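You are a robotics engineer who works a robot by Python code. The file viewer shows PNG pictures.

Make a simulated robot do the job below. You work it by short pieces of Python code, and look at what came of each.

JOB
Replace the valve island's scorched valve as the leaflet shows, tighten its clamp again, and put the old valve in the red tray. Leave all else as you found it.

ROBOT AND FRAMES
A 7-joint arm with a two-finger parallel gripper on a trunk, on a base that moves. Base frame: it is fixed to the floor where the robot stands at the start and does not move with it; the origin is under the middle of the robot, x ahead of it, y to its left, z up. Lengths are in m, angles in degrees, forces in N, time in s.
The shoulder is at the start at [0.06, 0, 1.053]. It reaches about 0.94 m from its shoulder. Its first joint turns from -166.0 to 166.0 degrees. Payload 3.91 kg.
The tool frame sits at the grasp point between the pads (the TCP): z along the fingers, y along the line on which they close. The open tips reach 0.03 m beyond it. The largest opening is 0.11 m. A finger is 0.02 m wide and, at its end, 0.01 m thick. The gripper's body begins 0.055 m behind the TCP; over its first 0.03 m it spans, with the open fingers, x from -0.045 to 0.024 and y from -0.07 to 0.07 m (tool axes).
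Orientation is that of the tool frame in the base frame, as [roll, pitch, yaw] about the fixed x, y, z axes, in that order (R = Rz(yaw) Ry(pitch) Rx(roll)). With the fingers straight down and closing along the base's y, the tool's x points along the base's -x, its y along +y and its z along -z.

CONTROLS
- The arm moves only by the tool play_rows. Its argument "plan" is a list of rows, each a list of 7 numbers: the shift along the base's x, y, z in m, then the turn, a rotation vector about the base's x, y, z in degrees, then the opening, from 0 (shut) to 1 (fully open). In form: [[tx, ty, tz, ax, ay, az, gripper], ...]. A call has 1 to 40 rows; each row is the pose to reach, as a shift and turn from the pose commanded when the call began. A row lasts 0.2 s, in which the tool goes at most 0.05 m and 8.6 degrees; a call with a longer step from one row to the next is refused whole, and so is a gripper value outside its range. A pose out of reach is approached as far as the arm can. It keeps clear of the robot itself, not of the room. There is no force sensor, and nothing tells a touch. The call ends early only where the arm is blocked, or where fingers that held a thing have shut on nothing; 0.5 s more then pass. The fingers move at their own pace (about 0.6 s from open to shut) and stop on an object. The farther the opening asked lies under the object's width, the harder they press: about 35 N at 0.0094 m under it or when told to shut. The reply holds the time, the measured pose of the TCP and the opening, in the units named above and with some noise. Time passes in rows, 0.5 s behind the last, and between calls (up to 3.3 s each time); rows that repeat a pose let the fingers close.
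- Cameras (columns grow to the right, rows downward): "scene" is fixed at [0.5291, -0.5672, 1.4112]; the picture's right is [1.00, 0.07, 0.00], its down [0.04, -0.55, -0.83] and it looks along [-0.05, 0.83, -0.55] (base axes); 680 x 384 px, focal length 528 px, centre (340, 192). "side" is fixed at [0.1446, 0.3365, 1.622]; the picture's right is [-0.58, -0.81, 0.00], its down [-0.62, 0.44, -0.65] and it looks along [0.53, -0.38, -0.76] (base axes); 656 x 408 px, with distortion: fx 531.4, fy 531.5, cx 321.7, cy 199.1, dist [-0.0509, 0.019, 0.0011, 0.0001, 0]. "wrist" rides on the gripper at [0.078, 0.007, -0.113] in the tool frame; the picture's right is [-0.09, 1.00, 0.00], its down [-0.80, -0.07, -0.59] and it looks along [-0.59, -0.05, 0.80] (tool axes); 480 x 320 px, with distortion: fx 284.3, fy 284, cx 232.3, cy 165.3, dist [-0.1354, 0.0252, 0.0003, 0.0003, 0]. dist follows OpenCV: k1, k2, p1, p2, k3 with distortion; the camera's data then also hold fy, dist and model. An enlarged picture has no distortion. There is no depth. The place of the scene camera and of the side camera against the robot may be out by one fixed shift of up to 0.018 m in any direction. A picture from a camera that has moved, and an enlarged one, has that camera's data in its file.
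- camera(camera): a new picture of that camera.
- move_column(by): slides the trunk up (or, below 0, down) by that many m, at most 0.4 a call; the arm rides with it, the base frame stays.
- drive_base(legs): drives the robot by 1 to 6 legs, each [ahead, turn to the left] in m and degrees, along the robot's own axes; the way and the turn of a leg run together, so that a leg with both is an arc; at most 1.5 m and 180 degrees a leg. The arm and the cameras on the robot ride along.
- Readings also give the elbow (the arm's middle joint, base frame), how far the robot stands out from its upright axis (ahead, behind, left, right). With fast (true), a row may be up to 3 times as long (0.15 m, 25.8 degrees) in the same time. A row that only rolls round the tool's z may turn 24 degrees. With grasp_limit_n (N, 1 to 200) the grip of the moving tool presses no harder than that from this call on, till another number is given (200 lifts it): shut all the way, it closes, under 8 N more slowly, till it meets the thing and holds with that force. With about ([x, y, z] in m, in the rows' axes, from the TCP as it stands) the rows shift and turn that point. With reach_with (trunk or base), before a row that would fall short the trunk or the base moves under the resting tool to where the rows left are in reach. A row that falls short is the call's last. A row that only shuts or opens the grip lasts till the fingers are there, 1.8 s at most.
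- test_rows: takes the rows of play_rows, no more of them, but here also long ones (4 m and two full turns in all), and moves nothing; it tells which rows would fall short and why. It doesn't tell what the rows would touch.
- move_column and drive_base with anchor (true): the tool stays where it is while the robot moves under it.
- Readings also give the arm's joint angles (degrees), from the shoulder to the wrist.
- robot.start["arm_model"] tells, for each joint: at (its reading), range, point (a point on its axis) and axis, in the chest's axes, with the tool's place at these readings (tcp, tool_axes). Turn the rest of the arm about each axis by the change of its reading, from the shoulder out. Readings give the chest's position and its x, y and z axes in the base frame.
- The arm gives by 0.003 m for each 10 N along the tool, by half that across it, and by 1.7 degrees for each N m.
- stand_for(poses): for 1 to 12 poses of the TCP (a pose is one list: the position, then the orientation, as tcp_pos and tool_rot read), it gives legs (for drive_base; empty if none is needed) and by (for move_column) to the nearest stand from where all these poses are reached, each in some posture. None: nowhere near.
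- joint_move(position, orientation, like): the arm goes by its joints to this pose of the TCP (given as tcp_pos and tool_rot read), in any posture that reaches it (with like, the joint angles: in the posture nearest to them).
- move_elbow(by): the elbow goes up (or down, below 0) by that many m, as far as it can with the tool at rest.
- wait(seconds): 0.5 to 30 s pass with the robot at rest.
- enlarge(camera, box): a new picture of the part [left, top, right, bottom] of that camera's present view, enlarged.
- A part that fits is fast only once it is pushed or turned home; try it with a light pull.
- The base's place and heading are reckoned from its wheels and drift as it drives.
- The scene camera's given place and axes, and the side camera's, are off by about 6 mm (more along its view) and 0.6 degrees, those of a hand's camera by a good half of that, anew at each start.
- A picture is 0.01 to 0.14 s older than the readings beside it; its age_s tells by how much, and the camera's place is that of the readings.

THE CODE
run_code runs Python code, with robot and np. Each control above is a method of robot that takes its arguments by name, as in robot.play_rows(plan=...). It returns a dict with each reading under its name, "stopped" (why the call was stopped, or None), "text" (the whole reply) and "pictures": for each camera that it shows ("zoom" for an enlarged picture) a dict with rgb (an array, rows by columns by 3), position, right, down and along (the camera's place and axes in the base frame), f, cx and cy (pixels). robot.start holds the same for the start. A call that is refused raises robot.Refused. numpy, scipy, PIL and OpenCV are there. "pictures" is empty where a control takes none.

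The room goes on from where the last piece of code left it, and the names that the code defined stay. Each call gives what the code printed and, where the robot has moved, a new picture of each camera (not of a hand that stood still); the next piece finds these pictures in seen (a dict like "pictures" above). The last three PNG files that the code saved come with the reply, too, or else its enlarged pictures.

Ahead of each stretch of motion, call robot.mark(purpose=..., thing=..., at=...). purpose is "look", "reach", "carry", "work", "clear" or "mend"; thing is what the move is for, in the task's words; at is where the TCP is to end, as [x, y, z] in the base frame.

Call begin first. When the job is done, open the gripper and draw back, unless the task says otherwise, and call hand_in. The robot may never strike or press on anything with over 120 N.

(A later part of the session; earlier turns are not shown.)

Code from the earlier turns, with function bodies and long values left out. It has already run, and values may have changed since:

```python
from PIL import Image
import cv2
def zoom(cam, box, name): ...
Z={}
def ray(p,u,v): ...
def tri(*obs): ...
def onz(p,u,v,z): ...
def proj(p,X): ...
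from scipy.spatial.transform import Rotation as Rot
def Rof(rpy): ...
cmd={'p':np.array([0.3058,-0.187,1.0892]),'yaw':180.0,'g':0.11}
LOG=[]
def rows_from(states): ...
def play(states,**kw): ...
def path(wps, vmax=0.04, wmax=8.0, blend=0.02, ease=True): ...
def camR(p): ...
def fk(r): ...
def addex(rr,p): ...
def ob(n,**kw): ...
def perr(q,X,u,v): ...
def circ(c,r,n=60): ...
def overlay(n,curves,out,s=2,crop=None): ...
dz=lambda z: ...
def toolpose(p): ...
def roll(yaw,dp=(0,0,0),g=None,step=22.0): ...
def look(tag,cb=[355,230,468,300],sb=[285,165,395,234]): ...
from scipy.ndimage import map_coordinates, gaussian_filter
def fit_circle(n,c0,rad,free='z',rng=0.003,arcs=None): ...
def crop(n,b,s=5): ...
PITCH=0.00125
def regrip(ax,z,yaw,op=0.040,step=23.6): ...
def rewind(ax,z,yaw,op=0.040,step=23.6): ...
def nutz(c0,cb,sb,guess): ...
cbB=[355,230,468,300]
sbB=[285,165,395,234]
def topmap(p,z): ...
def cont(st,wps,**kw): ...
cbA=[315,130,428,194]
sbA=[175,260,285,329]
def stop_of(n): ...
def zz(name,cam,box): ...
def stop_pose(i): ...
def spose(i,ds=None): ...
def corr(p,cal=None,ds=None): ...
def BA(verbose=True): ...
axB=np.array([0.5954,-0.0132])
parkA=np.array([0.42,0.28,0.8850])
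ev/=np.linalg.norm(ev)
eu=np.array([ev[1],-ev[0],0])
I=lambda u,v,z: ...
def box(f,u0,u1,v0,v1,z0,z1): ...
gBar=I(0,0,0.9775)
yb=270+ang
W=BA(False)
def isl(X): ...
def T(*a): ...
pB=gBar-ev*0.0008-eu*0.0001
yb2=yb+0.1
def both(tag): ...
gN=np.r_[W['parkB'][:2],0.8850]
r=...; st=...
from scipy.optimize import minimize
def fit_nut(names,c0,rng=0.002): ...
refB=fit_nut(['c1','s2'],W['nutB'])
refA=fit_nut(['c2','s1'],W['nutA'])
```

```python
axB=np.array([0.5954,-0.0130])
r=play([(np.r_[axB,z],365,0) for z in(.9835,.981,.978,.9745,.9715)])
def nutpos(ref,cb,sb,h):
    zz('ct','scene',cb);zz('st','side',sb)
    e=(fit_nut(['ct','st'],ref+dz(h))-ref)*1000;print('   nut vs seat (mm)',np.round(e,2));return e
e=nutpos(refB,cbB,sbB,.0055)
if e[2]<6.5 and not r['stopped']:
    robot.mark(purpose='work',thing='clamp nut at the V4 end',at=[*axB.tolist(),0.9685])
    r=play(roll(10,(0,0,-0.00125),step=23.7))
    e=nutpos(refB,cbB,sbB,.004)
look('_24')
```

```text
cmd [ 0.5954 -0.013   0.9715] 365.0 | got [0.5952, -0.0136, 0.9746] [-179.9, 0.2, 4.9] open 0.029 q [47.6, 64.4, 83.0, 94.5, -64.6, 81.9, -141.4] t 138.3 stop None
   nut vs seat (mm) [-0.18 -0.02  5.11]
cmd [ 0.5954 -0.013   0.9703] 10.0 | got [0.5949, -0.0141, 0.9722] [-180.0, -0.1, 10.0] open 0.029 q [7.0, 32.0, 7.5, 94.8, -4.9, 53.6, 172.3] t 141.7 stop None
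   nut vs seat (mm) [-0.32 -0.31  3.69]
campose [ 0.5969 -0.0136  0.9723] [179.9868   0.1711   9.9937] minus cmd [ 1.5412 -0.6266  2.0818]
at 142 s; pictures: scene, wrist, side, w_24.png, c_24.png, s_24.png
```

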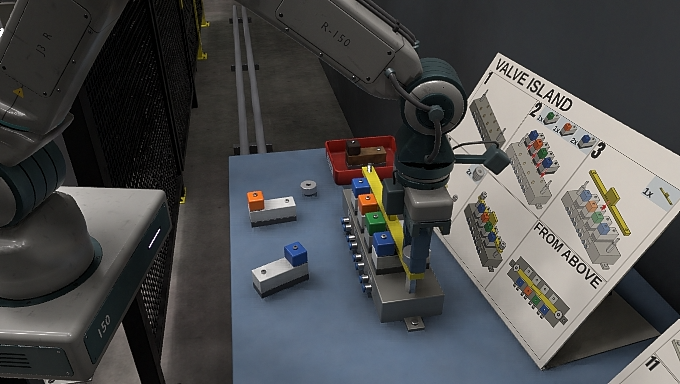

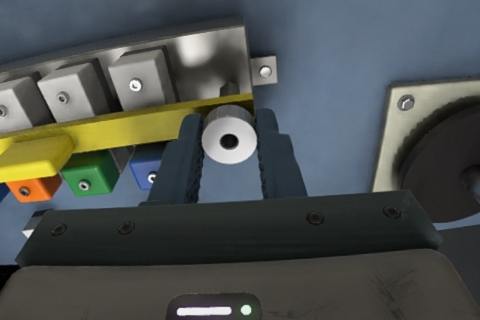

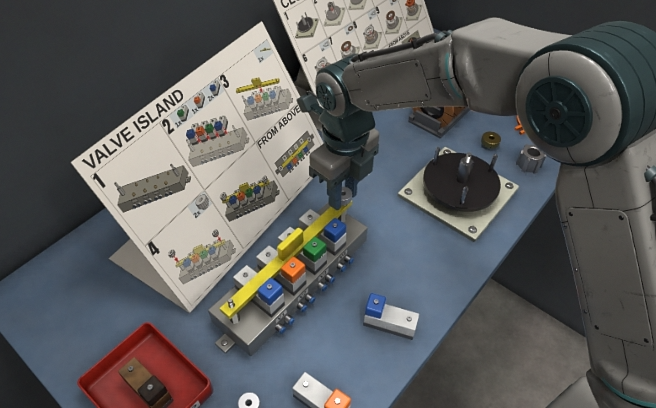

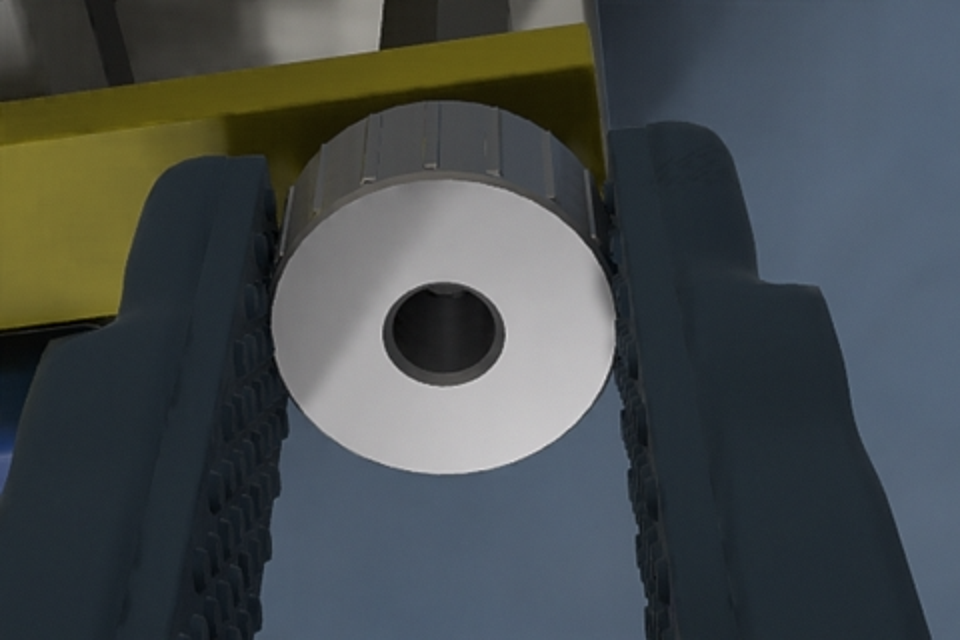

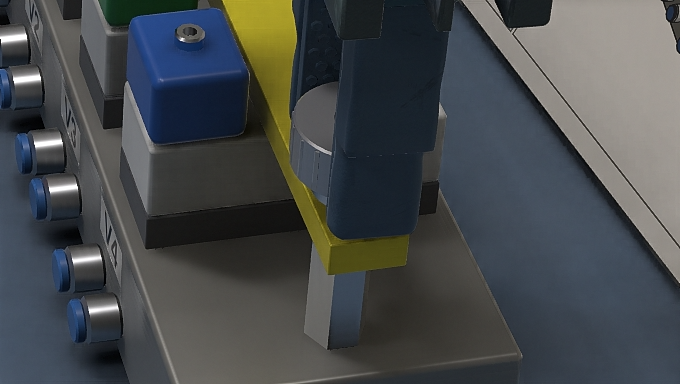

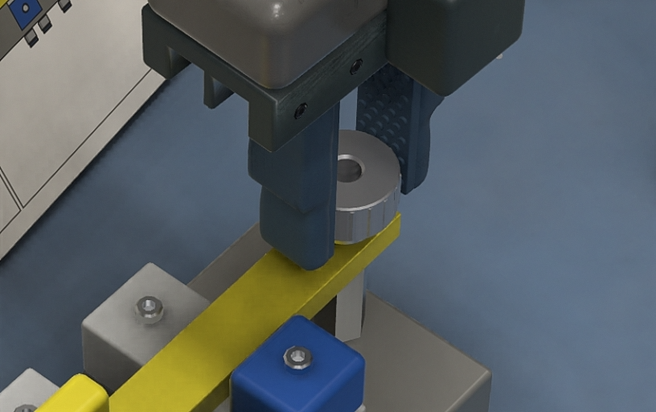

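```python
left=1440-355
for i in range(3):
    r=play(rewind(axB,0.9685+PITCH*left/360,325))
    if r['stopped']: break
    r=play(roll(25,(0,0,-PITCH*300/360-0.0004),step=23.6));left-=300
    e=nutpos(refB,cbB,sbB,PITCH*left/360);print('expected',PITCH*left/360)
    if r['stopped'] or abs(e[2]/1000-PITCH*left/360)>0.0006: break
else:
    r=play(rewind(axB,0.9685+PITCH*left/360,310))
    zz('w25a','wrist',[160,90,310,190])
    r=play(roll(310-150,(0,0,-PITCH*150/360-0.0004),step=22));left-=150
    e=nutpos(refB,cbB,sbB,0);print(left)
look('_25')
```

```text
cmd [ 0.5954 -0.013   0.9723] 325.0 | got [0.5952, -0.0143, 0.9719] [-180.0, 0.1, -34.8] open 0.029 q [44.9, 54.4, 71.2, 94.8, -54.1, 72.0, -107.3] t 145.9 stop None
cmd [ 0.5954 -0.013   0.9708] 25.0 | got [0.5954, -0.0135, 0.9727] [180.0, 0.0, 25.0] open 0.029 q [5.2, 32.0, 5.2, 94.9, -3.5, 53.3, 156.3] t 149.0 stop None
   nut vs seat (mm) [-0.11 -0.08  2.8 ]
expected 0.0027256944444444446
cmd [ 0.5954 -0.013   0.9712] 325.0 | got [0.5956, -0.014, 0.9722] [-179.9, 0.2, -34.9] open 0.0287 q [44.8, 54.3, 70.8, 94.8, -53.8, 71.7, -107.4] t 153.0 stop None
cmd [ 0.5954 -0.013   0.9698] 25.0 | got [0.5958, -0.0135, 0.9709] [179.9, -0.1, 24.8] open 0.0287 q [5.5, 32.0, 5.7, 95.0, -3.8, 53.0, 156.9] t 156.1 stop None
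   nut vs seat (mm) [-0.08 -0.06  1.77]
expected 0.001684027777777778
cmd [ 0.5954 -0.013   0.9702] 325.0 | got [0.5955, -0.0137, 0.9713] [179.9, 0.0, -34.9] open 0.0286 q [44.9, 54.7, 71.2, 94.9, -54.4, 72.0, -106.9] t 160.0 stop None
cmd [ 0.5954 -0.013   0.9687] 25.0 | got [0.5948, -0.0139, 0.9699] [179.9, -0.1, 24.9] open 0.0286 q [4.8, 32.0, 4.7, 95.2, -3.2, 52.8, 156.2] t 163.1 stop None
   nut vs seat (mm) [-0.08 -0.09  0.74]
expected 0.0006423611111111111
cmd [ 0.5954 -0.013   0.9691] 310.0 | got [0.5946, -0.0138, 0.9696] [-179.9, 0.1, -49.8] open 0.0287 q [44.0, 52.4, 68.2, 95.1, -51.6, 69.6, -93.7] t 167.1 stop None
cmd [ 0.5954 -0.013   0.9682] 160.0 | got [0.5961, -0.0133, 0.9691] [180.0, 0.1, 159.6] open 0.0287 q [27.4, 37.1, 36.9, 95.1, -25.8, 56.5, 38.8] t 169.0 stop None
   nut vs seat (mm) [-0.05  0.05  0.15]
35
campose [ 0.596  -0.012   0.9673] [179.9048  -0.0064 159.7752] minus cmd [ 0.6238  1.0471 -0.9418]
at 169 s; pictures: scene, wrist, side, w_25.png, c_25.png, s_25.png
```

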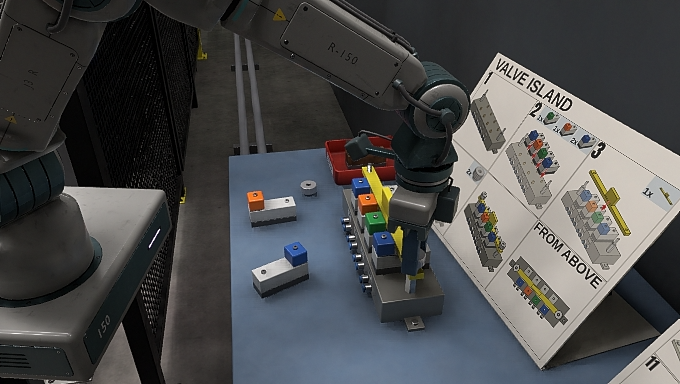

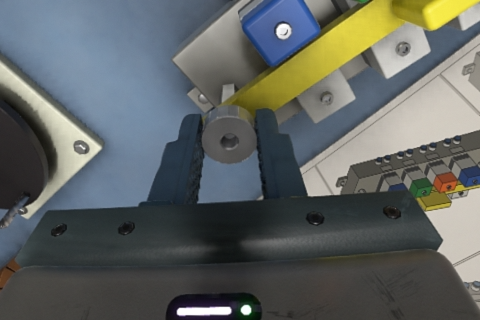

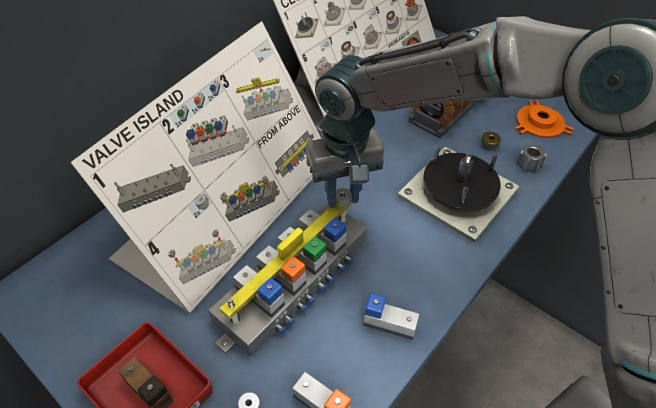

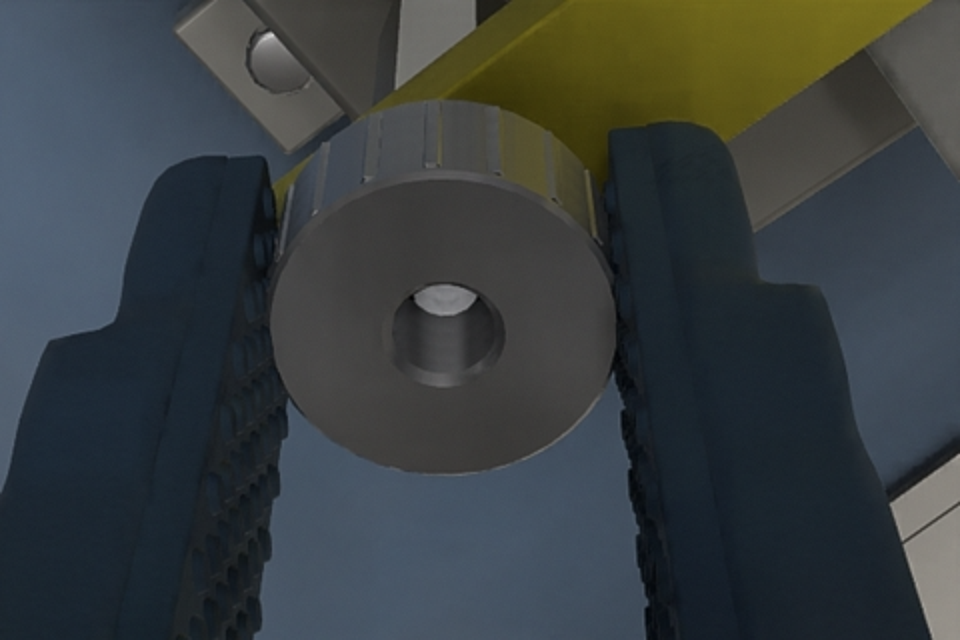

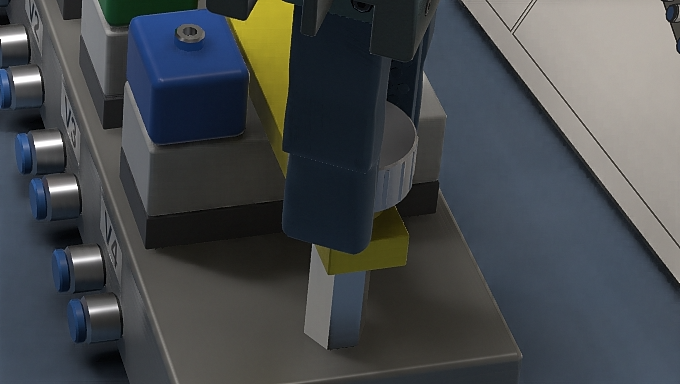

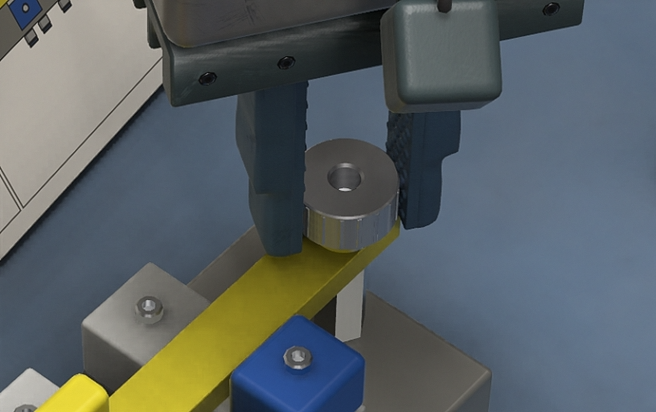

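```python
strips=[Z['w_25']['rgb'][40:140,120:330]]
def tstep(d,step=6):
    r=play(roll(cmd['yaw']-d,(0,0,-PITCH*d/360),step=step))
    p=zz('wt','wrist',[160,90,310,190]);strips.append(p['rgb'][40:140,120:330])
    t,R=toolpose(p);y=Rot.from_matrix(R).as_euler('xyz',degrees=True)[2]
    lag=(np.array([y,r['tool_rot'][2]])-cmd['yaw']+180)%360-180;print('   lag',lag)
    Image.fromarray(cv2.resize(np.vstack(strips[-5:]),None,fx=3,fy=3,interpolation=cv2.INTER_CUBIC)).save('a.png')
    return lag.mean(),r
for d in(36,10):
    lag,r=tstep(d,9)
    if lag>0.8 or r['stopped']: break
```

```text
cmd [ 0.5954 -0.013   0.9681] 124.0 | got [0.596, -0.0134, 0.9689] [180.0, 0.0, 124.1] open 0.0287 q [22.2, 35.1, 29.1, 95.1, -19.9, 54.9, 69.9] t 170.1 stop None
   lag [0.2105 0.1   ]
cmd [ 0.5954 -0.013   0.9681] 114.0 | got [0.596, -0.0134, 0.9689] [179.8, -0.1, 114.3] open 0.0287 q [20.3, 34.5, 26.4, 95.2, -18.1, 54.5, 78.3] t 170.8 stop None
   lag [0.3738 0.3   ]
at 171 s; pictures: scene, wrist, side, wt.png, a.png
```

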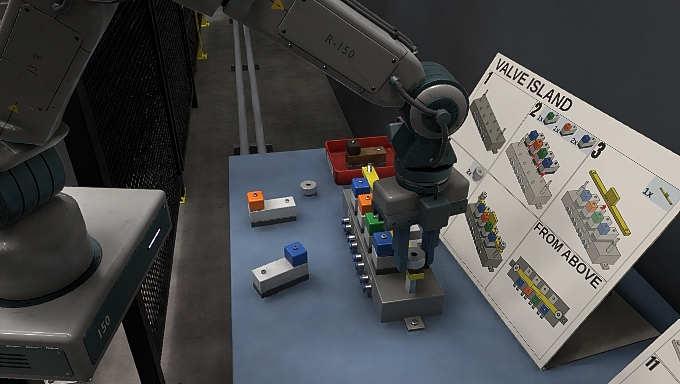

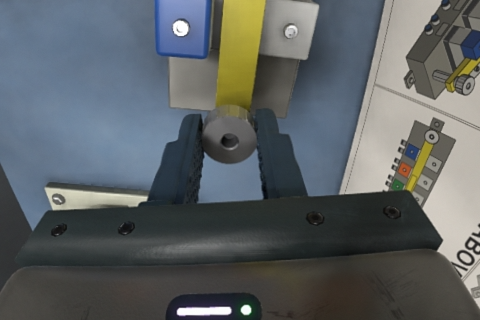

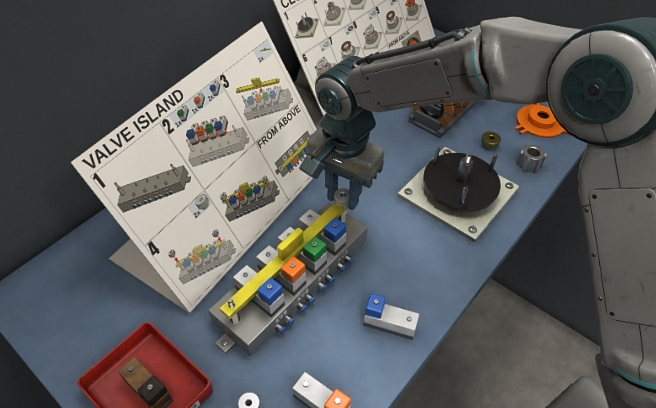

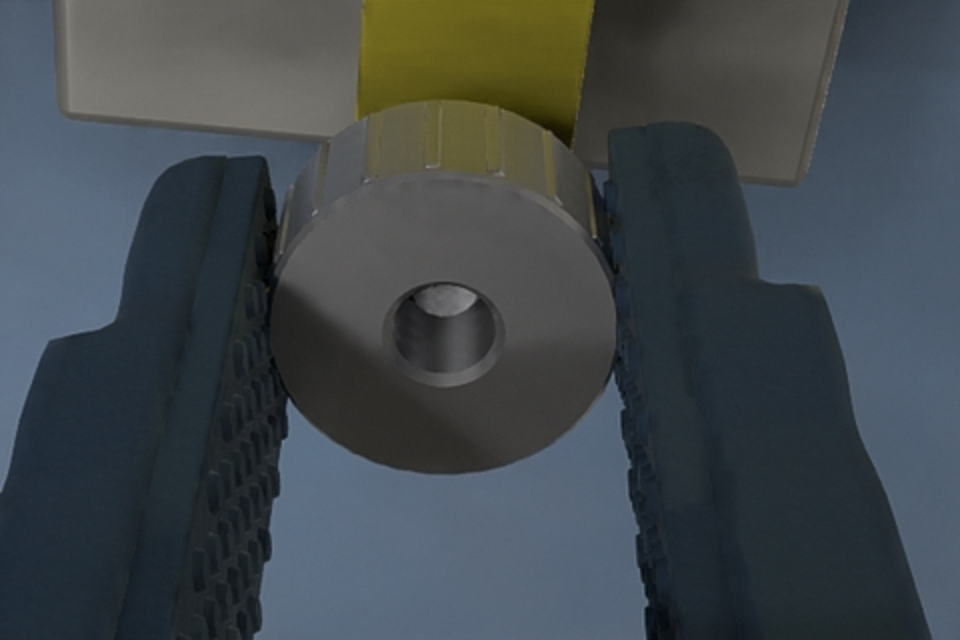

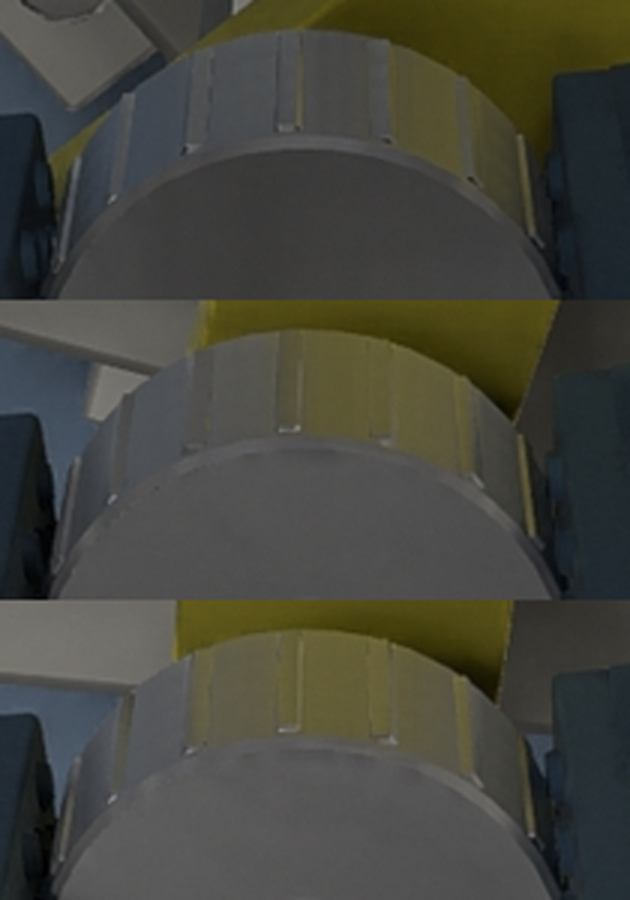

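```python
lag,r=tstep(15,7.5)
e=nutpos(refB,cbB,sbB,0)
Image.fromarray(cv2.resize(np.vstack(strips[-3:]),None,fx=3,fy=3,interpolation=cv2.INTER_CUBIC)).save('a.png')
```

```text
cmd [ 0.5954 -0.013   0.968 ] 99.0 | got [0.5952, -0.0131, 0.9691] [-179.9, 0.0, 99.6] open 0.0285 q [17.5, 33.8, 22.5, 95.2, -15.2, 54.0, 90.9] t 171.8 stop None
   lag [0.5189 0.6   ]
   nut vs seat (mm) [-0.14 -0.05  0.02]
at 172 s; pictures: scene, wrist, side, ct.png, st.png, a.png
```

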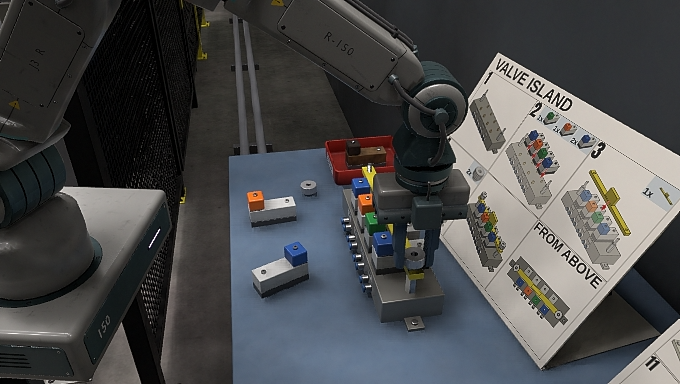

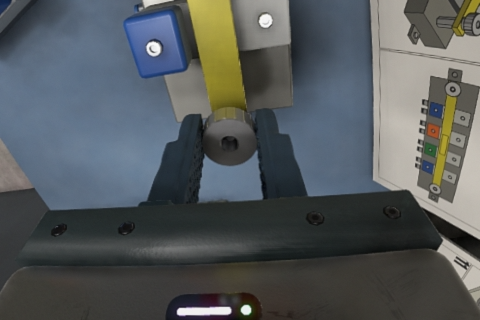

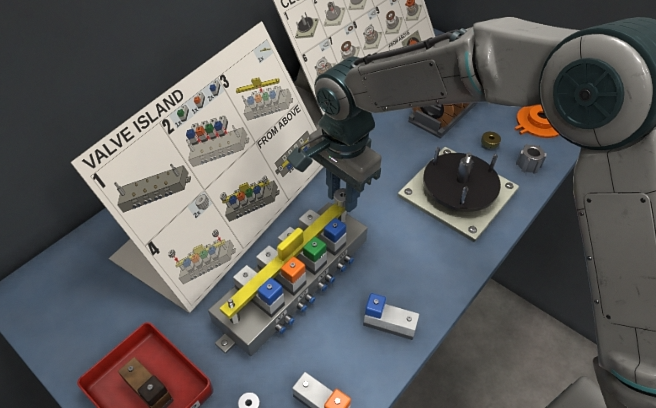

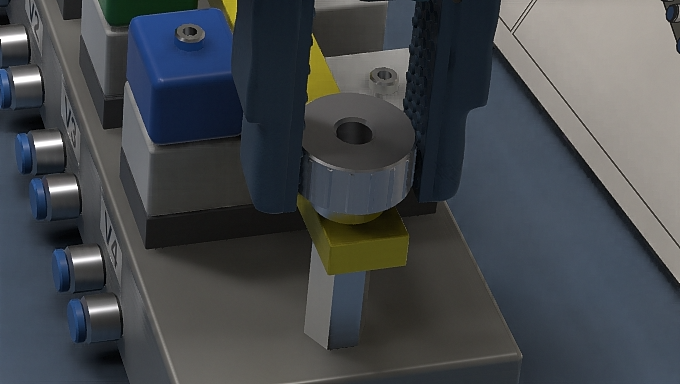

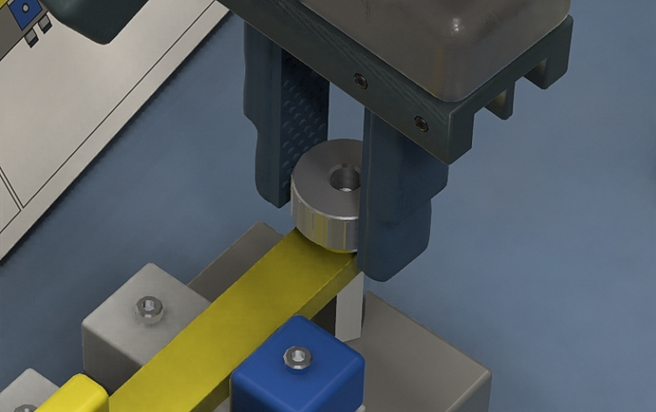

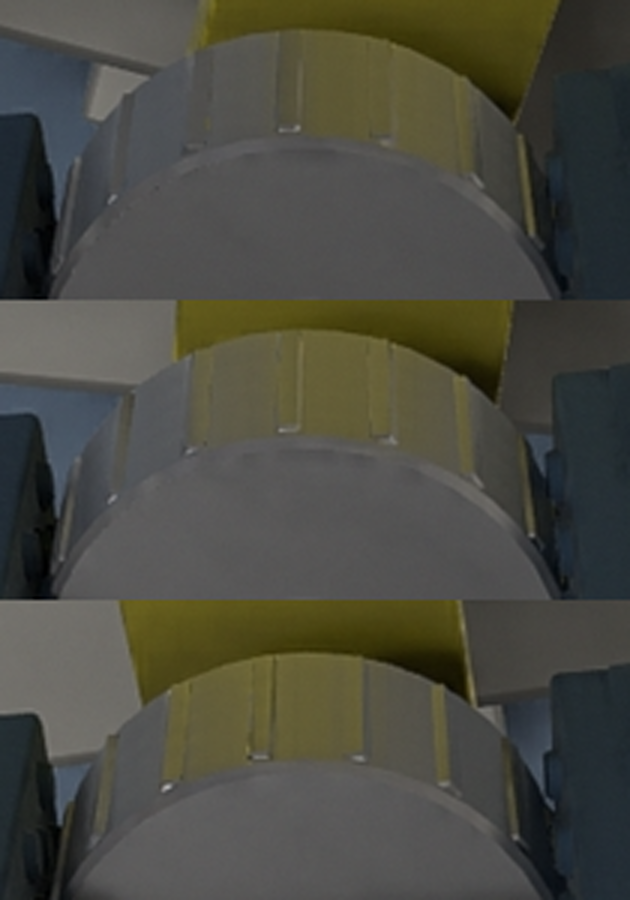

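```python
prev=Z['ct']['rgb'].copy()
lag,r=tstep(10,5)
e=nutpos(refB,cbB,sbB,0)
Image.fromarray(cv2.resize(np.vstack(strips[-3:]),None,fx=3,fy=3,interpolation=cv2.INTER_CUBIC)).save('a.png')
Image.fromarray(cv2.resize(np.vstack([x[140:235,280:430] for x in(Z['c1']['rgb'],prev,Z['ct']['rgb'])]),None,fx=4,fy=4,interpolation=cv2.INTER_CUBIC)).save('b.png')
```

```text
cmd [ 0.5954 -0.013   0.968 ] 89.0 | got [0.5954, -0.0134, 0.9691] [179.9, 0.1, 89.2] open 0.0285 q [16.9, 33.7, 21.7, 95.1, -14.7, 54.0, 100.9] t 172.6 stop None
   lag [0.2789 0.2   ]
   nut vs seat (mm) [-0.08 -0.09  0.04]
at 173 s; pictures: scene, wrist, side, st.png, a.png, b.png
```

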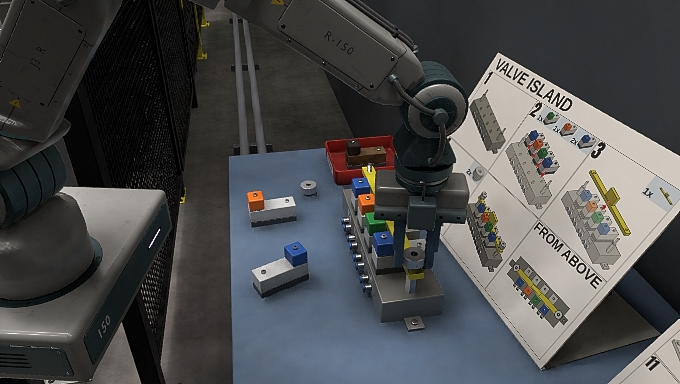

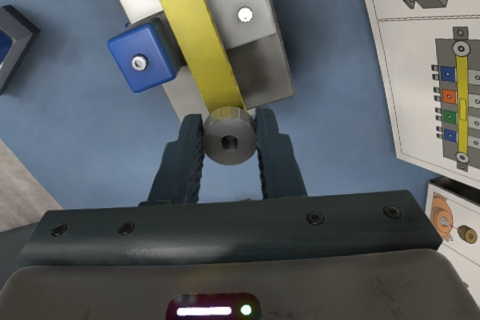

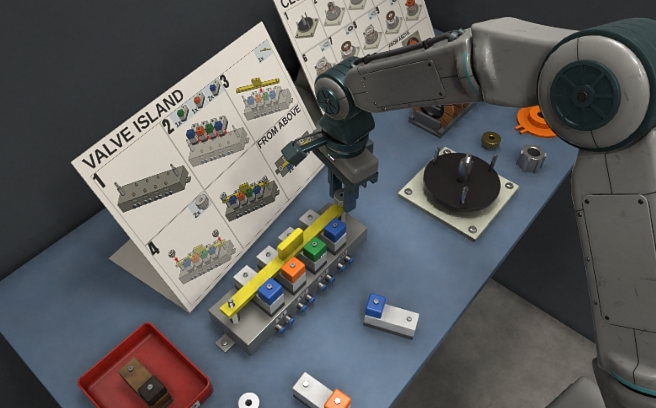

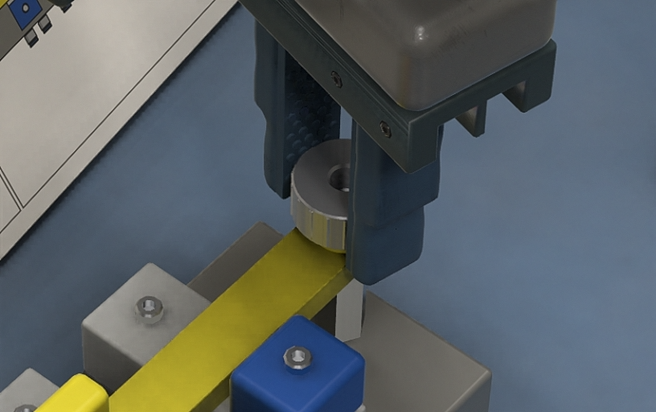

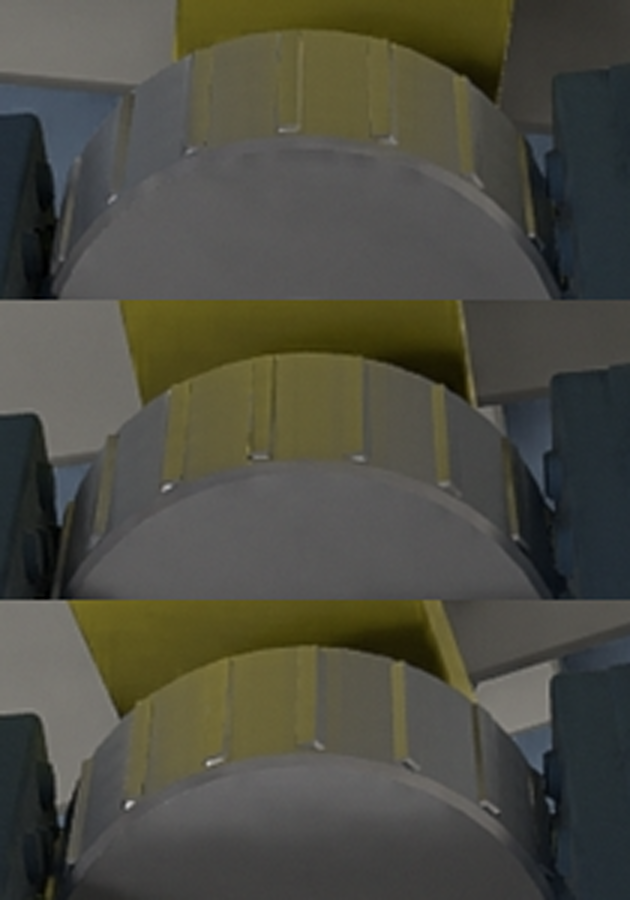

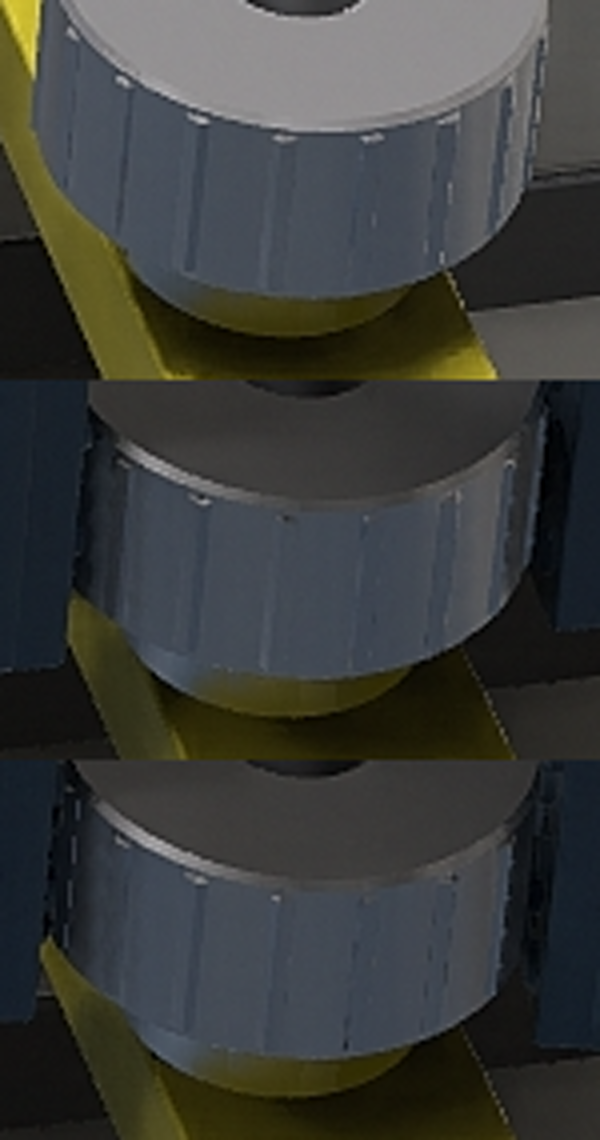

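```python
pa=onz(corr(Z['c22p']),261.5,116.5,0.8719);print(pa)
p0=cmd['p'].copy()
robot.mark(purpose='clear',thing='clamp nut at the V4 end',at=(p0+dz(.035)).tolist())
r=play([(p0,89,0.046),(p0+dz(.012),95,0.046),(p0+dz(.035),103,0.046)])
gN=np.r_[(pa[:2]+parkA[:2])/2,0.8850]
robot.mark(purpose='reach',thing='clamp nut at the V1 end',at=gN.tolist())
st=path([(p0+[-.015,.025,.06],125,0.046),(np.r_[gN[:2]+[.01,-.016],1.01],262,0.046),(gN+dz(.03),302,0.046)],vmax=0.04,wmax=8.4)
st+=[(gN+dz(.012),308,.046),(gN+dz(.003),310,.046),(gN,310,.046),(gN,310,0)]
print(len(st),robot.test_rows(plan=rows_from(st))['text'])
r=play(st)
if not r['stopped'] and 0.027<r['opening']<0.031:
    axA=np.array([0.5340,0.2351])
    hov=np.r_[axA,0.9865]
    robot.mark(purpose='carry',thing='clamp nut at the V1 end',at=[*axA.tolist(),0.9735])
    st=[(gN+dz(.006),312,0),(gN+dz(.022),318,0)]
    st=cont(st,[(gN+[.004,0,.095],340,0),(hov+[-.03,.012,.028],366,0),(hov+dz(.015),375,0)],vmax=0.035)
    st+=[(hov+dz(.005),375,0),(hov,375,0)]
    r=play(st)
    e=nutpos(refA,cbA,sbA,.018)
look('_26',cbA,sbA)
```

```text
[0.4201 0.2803 0.8719]
cmd [ 0.5954 -0.013   1.003 ] 103.0 | got [0.5952, -0.0129, 1.0022] [180.0, 0.1, 103.3] open 0.0454 q [19.4, 31.5, 25.2, 93.1, -15.2, 58.7, 87.2] t 174.0 stop None
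29 every row is in reach
cmd [0.42   0.2801 0.885 ] 310.0 | got [0.4205, 0.2794, 0.8846] [179.9, 0.0, -50.0] open 0.0285 q [8.3, 50.6, 62.5, 114.7, -58.0, 53.9, -44.2] t 180.3 stop None
cmd [0.534  0.2351 0.9865] 375.0 | got [0.5341, 0.2345, 0.9858] [-179.9, -0.2, 14.8] open 0.0285 q [20.3, 58.9, 79.8, 95.8, -59.5, 78.0, -125.3] t 183.3 stop None
   nut vs seat (mm) [-0.17  0.08 17.44]
campose [0.535  0.2357 0.9858] [-179.9997   -0.1874   14.903 ] minus cmd [ 0.9809  0.5999 -0.6545]
at 183 s; pictures: scene, wrist, side, w_26.png, c_26.png, s_26.png
```

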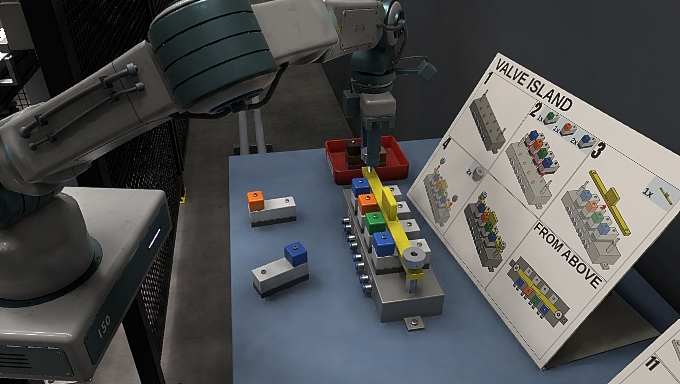

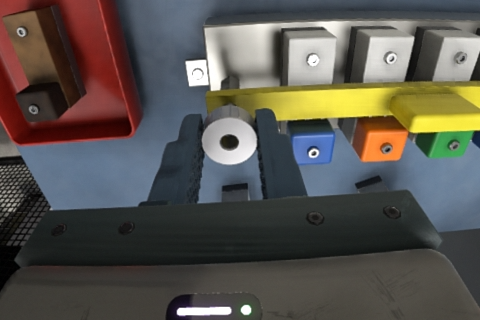

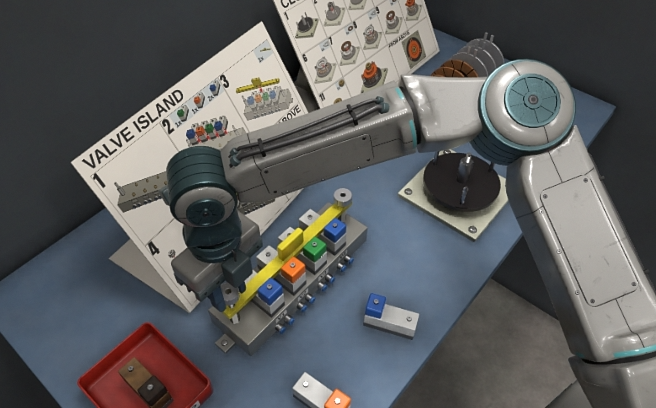

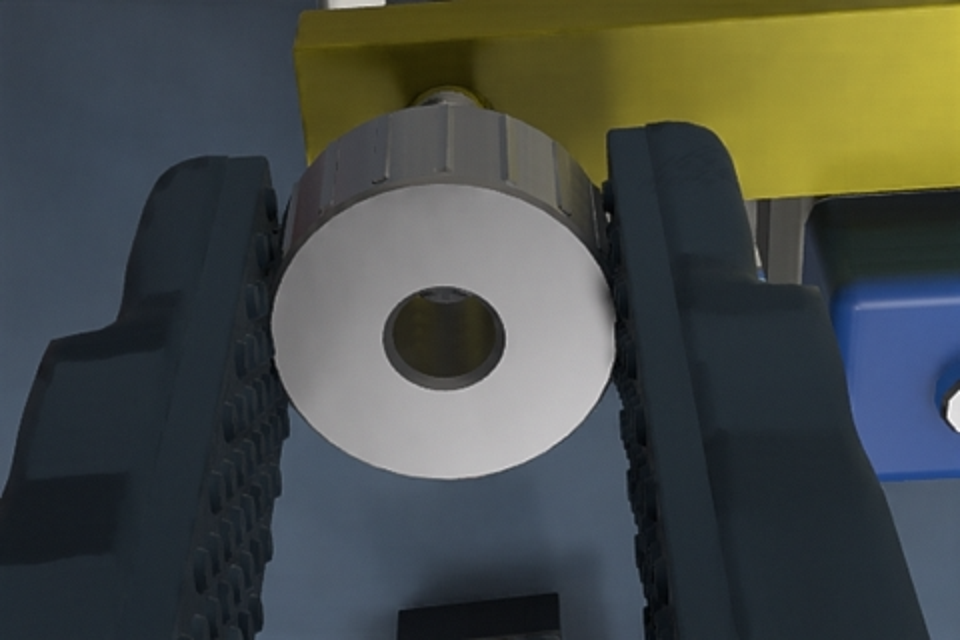

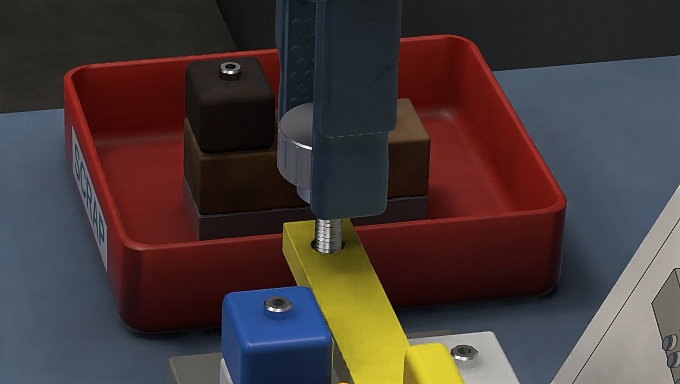

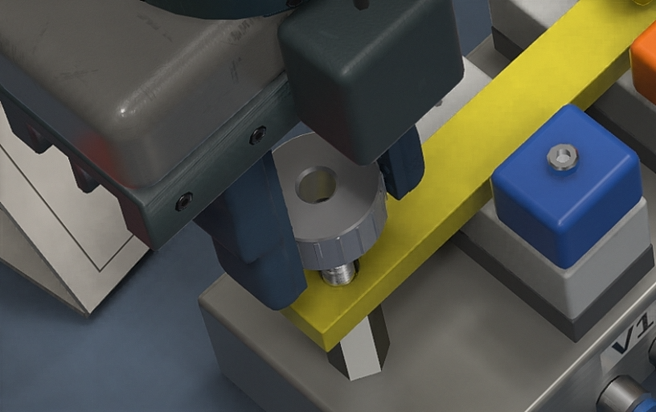

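```python
r=play([(np.r_[axA,z],375,0) for z in(.9835,.981,.978,.9745,.9718)])
e=nutpos(refA,cbA,sbA,.0055)
if e[2]<6.5 and not r['stopped']:
    robot.mark(purpose='work',thing='clamp nut at the V1 end',at=[*axA.tolist(),0.9685])
    r=play(roll(55,(0,0,-0.0011),step=23.7));left=1440-320
    e=nutpos(refA,cbA,sbA,.004)
look('_27',cbA,sbA)
```

```text
cmd [0.534  0.2351 0.9718] 375.0 | got [0.5344, 0.2354, 0.9728] [-179.9, -0.2, 14.8] open 0.0285 q [20.0, 59.5, 78.7, 96.5, -60.3, 76.8, -124.9] t 184.5 stop None
   nut vs seat (mm) [-0.    0.2   4.91]
cmd [0.534  0.2351 0.9707] 55.0 | got [0.5328, 0.2358, 0.9731] [-179.9, -0.3, 54.9] open 0.0285 q [-16.8, 31.4, 12.9, 96.4, -8.2, 53.0, 157.9] t 187.9 stop None
   nut vs seat (mm) [-0.02 -0.37  4.1 ]
campose [0.5357 0.2367 0.9729] [179.9849  -0.1516  54.9661] minus cmd [1.6878 1.5788 2.1922]
at 188 s; pictures: scene, wrist, side, w_27.png, c_27.png, s_27.png
```

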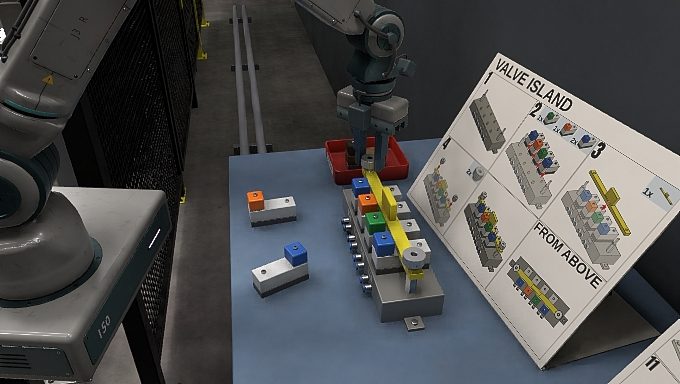

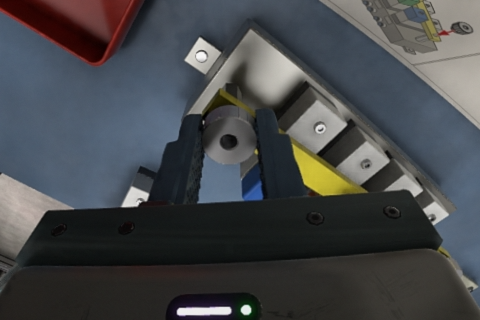

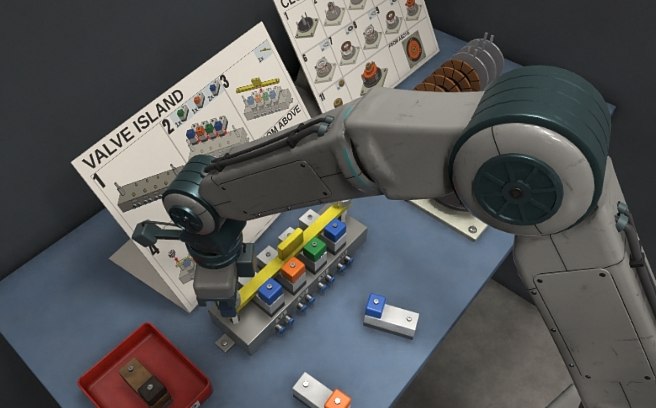

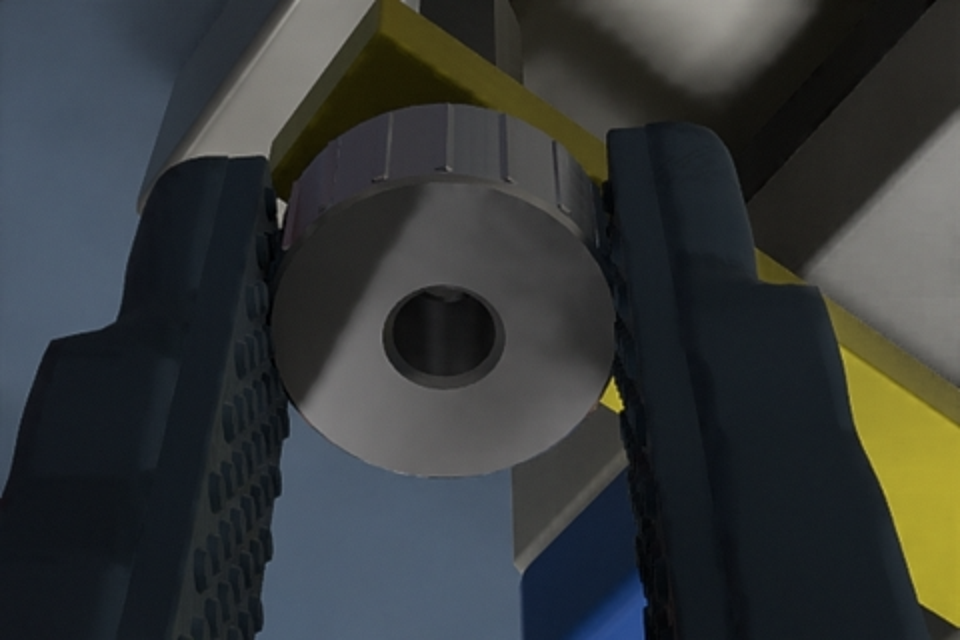

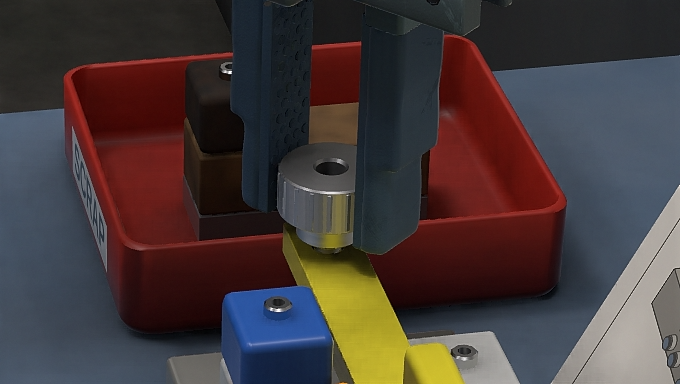

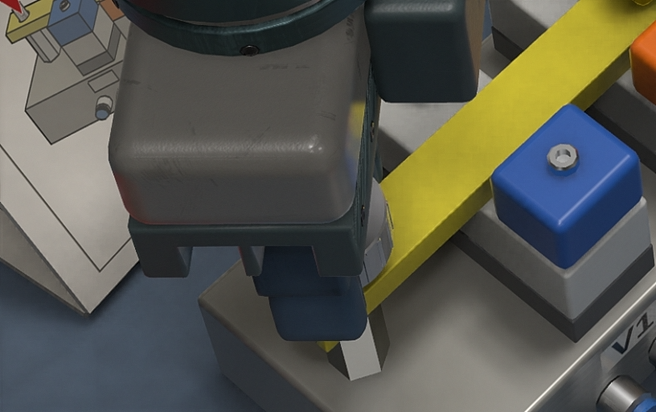

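```python
zrefA=fit_circle('c2',W['nutA'],0.0146)
def hA_(g):
    zz('ct','scene',cbA);h=fit_circle('ct',W['nutA']+dz(g),0.0146,rng=.002)-zrefA;print('   height',round(h*1000,2),'expected',round(g*1000,2));return h
hA_(PITCH*left/360)
for i in range(3):
    r=play(rewind(axA,0.9683+PITCH*left/360,350))
    if r['stopped']: break
    r=play(roll(55,(0,0,-PITCH*295/360-0.0003),step=23.6));left-=295
    h=hA_(PITCH*left/360)
    if r['stopped'] or abs(h-PITCH*left/360)>0.0006: break
else:
    r=play(rewind(axA,0.9683+PITCH*left/360,345))
    strips=[zz('wt','wrist',[160,90,310,190])['rgb'][40:140,120:330]]
    st=roll(345-left+10,(0,0,-PITCH*left/360-0.0002),step=23)
    p1,y1,_=st[-1]
    st+=[(p1,y1-d,0) for d in(12,21,29,36)]
    r=play(st);hA_(0)
    strips.append(zz('wt','wrist',[160,90,310,190])['rgb'][40:140,120:330])
    Image.fromarray(cv2.resize(np.vstack(strips),None,fx=3,fy=3,interpolation=cv2.INTER_CUBIC)).save('a.png')
```

```text
height 3.19 expected 3.89
cmd [0.534  0.2351 0.9722] 350.0 | got [0.5341, 0.2357, 0.9725] [179.9, 0.1, -9.9] open 0.029 q [19.1, 57.2, 75.7, 96.2, -57.7, 74.7, -101.7] t 191.9 stop None
cmd [0.534  0.2351 0.9709] 55.0 | got [0.5352, 0.2364, 0.9714] [-180.0, -0.3, 54.8] open 0.029 q [-16.6, 31.5, 13.3, 96.6, -8.5, 52.6, 158.3] t 195.0 stop None
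   height 2.86 expected 2.86
cmd [0.534  0.2351 0.9712] 350.0 | got [0.5351, 0.2359, 0.9715] [179.8, 0.1, -9.8] open 0.0286 q [19.0, 57.3, 75.5, 96.2, -57.7, 74.8, -101.7] t 199.1 stop None
cmd [0.534  0.2351 0.9698] 55.0 | got [0.5346, 0.2349, 0.97] [179.9, -0.1, 54.9] open 0.0286 q [-16.5, 31.6, 13.6, 96.5, -9.0, 52.8, 158.5] t 202.2 stop None
   height 1.89 expected 1.84
cmd [0.534  0.2351 0.9701] 350.0 | got [0.5345, 0.2346, 0.9703] [180.0, 0.1, -9.8] open 0.0288 q [19.0, 57.1, 75.2, 96.4, -57.5, 74.1, -101.9] t 206.1 stop None
cmd [0.534  0.2351 0.9688] 55.0 | got [0.5344, 0.2357, 0.9694] [179.9, -0.2, 55.0] open 0.0288 q [-16.8, 31.7, 13.0, 96.7, -8.6, 52.4, 158.2] t 209.1 stop None
   height 0.82 expected 0.82
cmd [0.534  0.2351 0.9691] 345.0 | got [0.5346, 0.2345, 0.9705] [179.9, 0.0, -15.1] open 0.0284 q [19.0, 57.1, 75.2, 96.4, -57.7, 74.3, -96.6] t 213.1 stop None
cmd [0.534  0.2351 0.9681] 84.0 | got [0.5338, 0.2347, 0.9694] [180.0, -0.2, 84.4] open 0.0287 q [-11.8, 32.5, 19.8, 96.7, -12.9, 53.0, 132.1] t 216.3 stop None
   height -0.05 expected 0
at 216 s; pictures: scene, wrist, side, ct.png, wt.png, a.png
```

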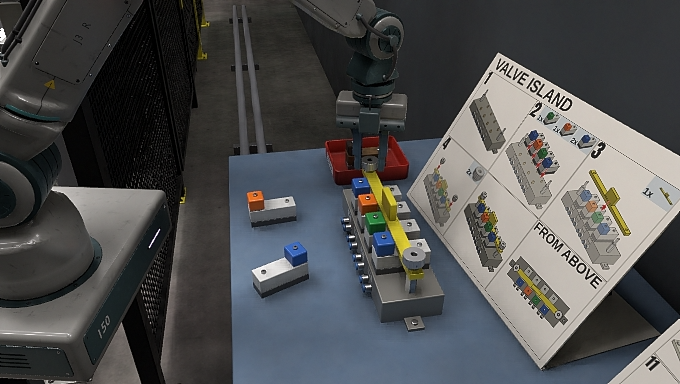

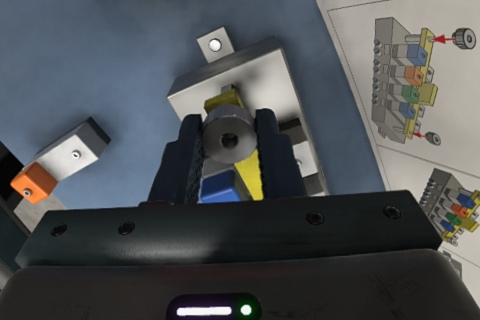

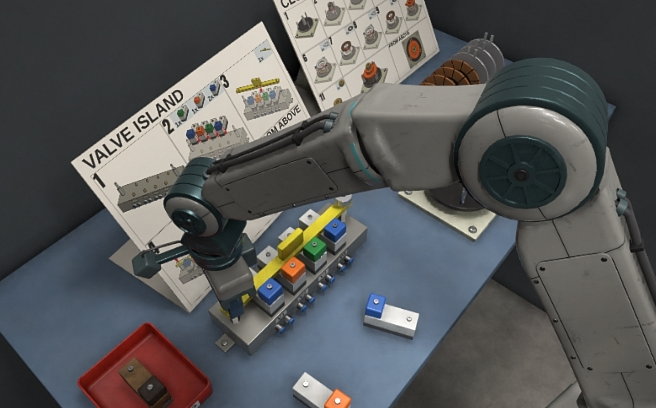

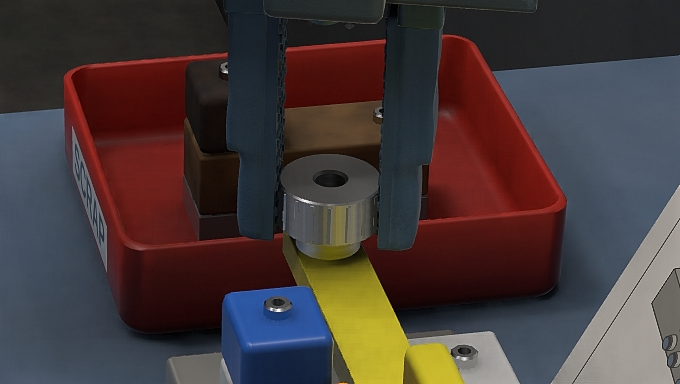

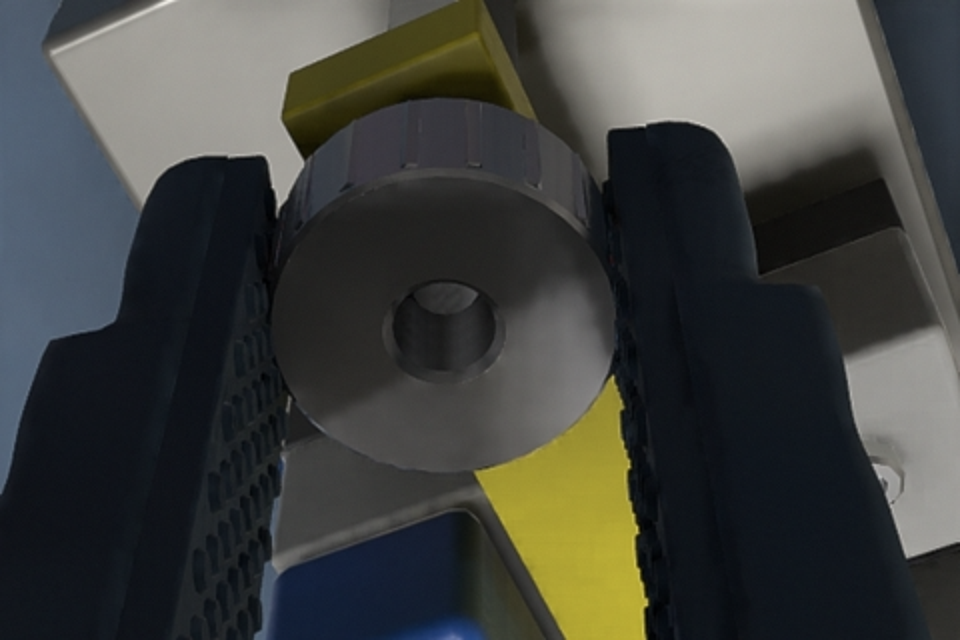

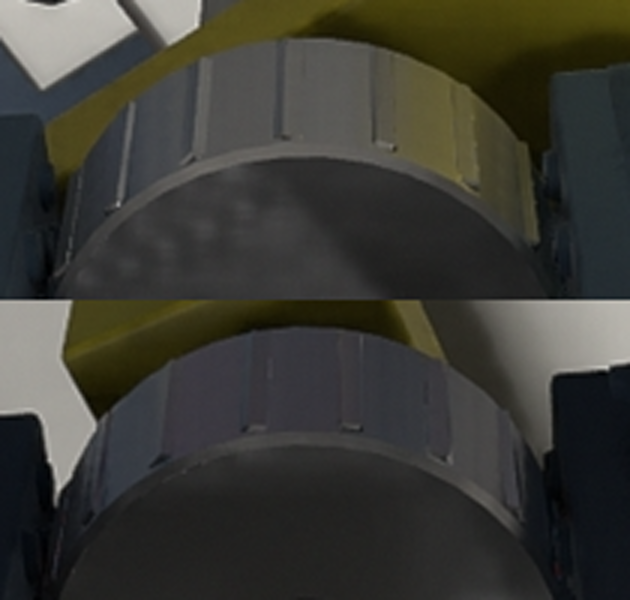

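```python
p0=cmd['p'].copy();end=np.array([0.43,0.24,1.11])
robot.mark(purpose='clear',thing='clamp nut at the V1 end',at=end.tolist())
st=[(p0,84,0.046),(p0+dz(.012),84,0.046),(p0+dz(.035),84,0.052)]
st=cont(st,[(p0+dz(.07),84,0.07),(end,84,0.11)],vmax=0.04)
r=play(st)
both('30')
print('A',(fit_nut(['c30A','s30A'],refA)-refA)*1000,'B',(fit_nut(['c30B','s30B'],refB)-refB)*1000)
zz('fin','scene',[225,120,465,340])
```

```text
cmd [0.43 0.24 1.11] 84.0 | got [0.4297, 0.2392, 1.1103] [179.7, -0.1, 84.1] open 0.1098 q [-11.1, 11.0, 25.0, 103.6, -5.2, 66.2, 133.7] t 218.7 stop None
A [ 0.0236  0.0179 -0.0629] B [ 0.0293  0.2233 -0.2487]
at 219 s; pictures: scene, wrist, side, b.png, c.png, fin.png
```

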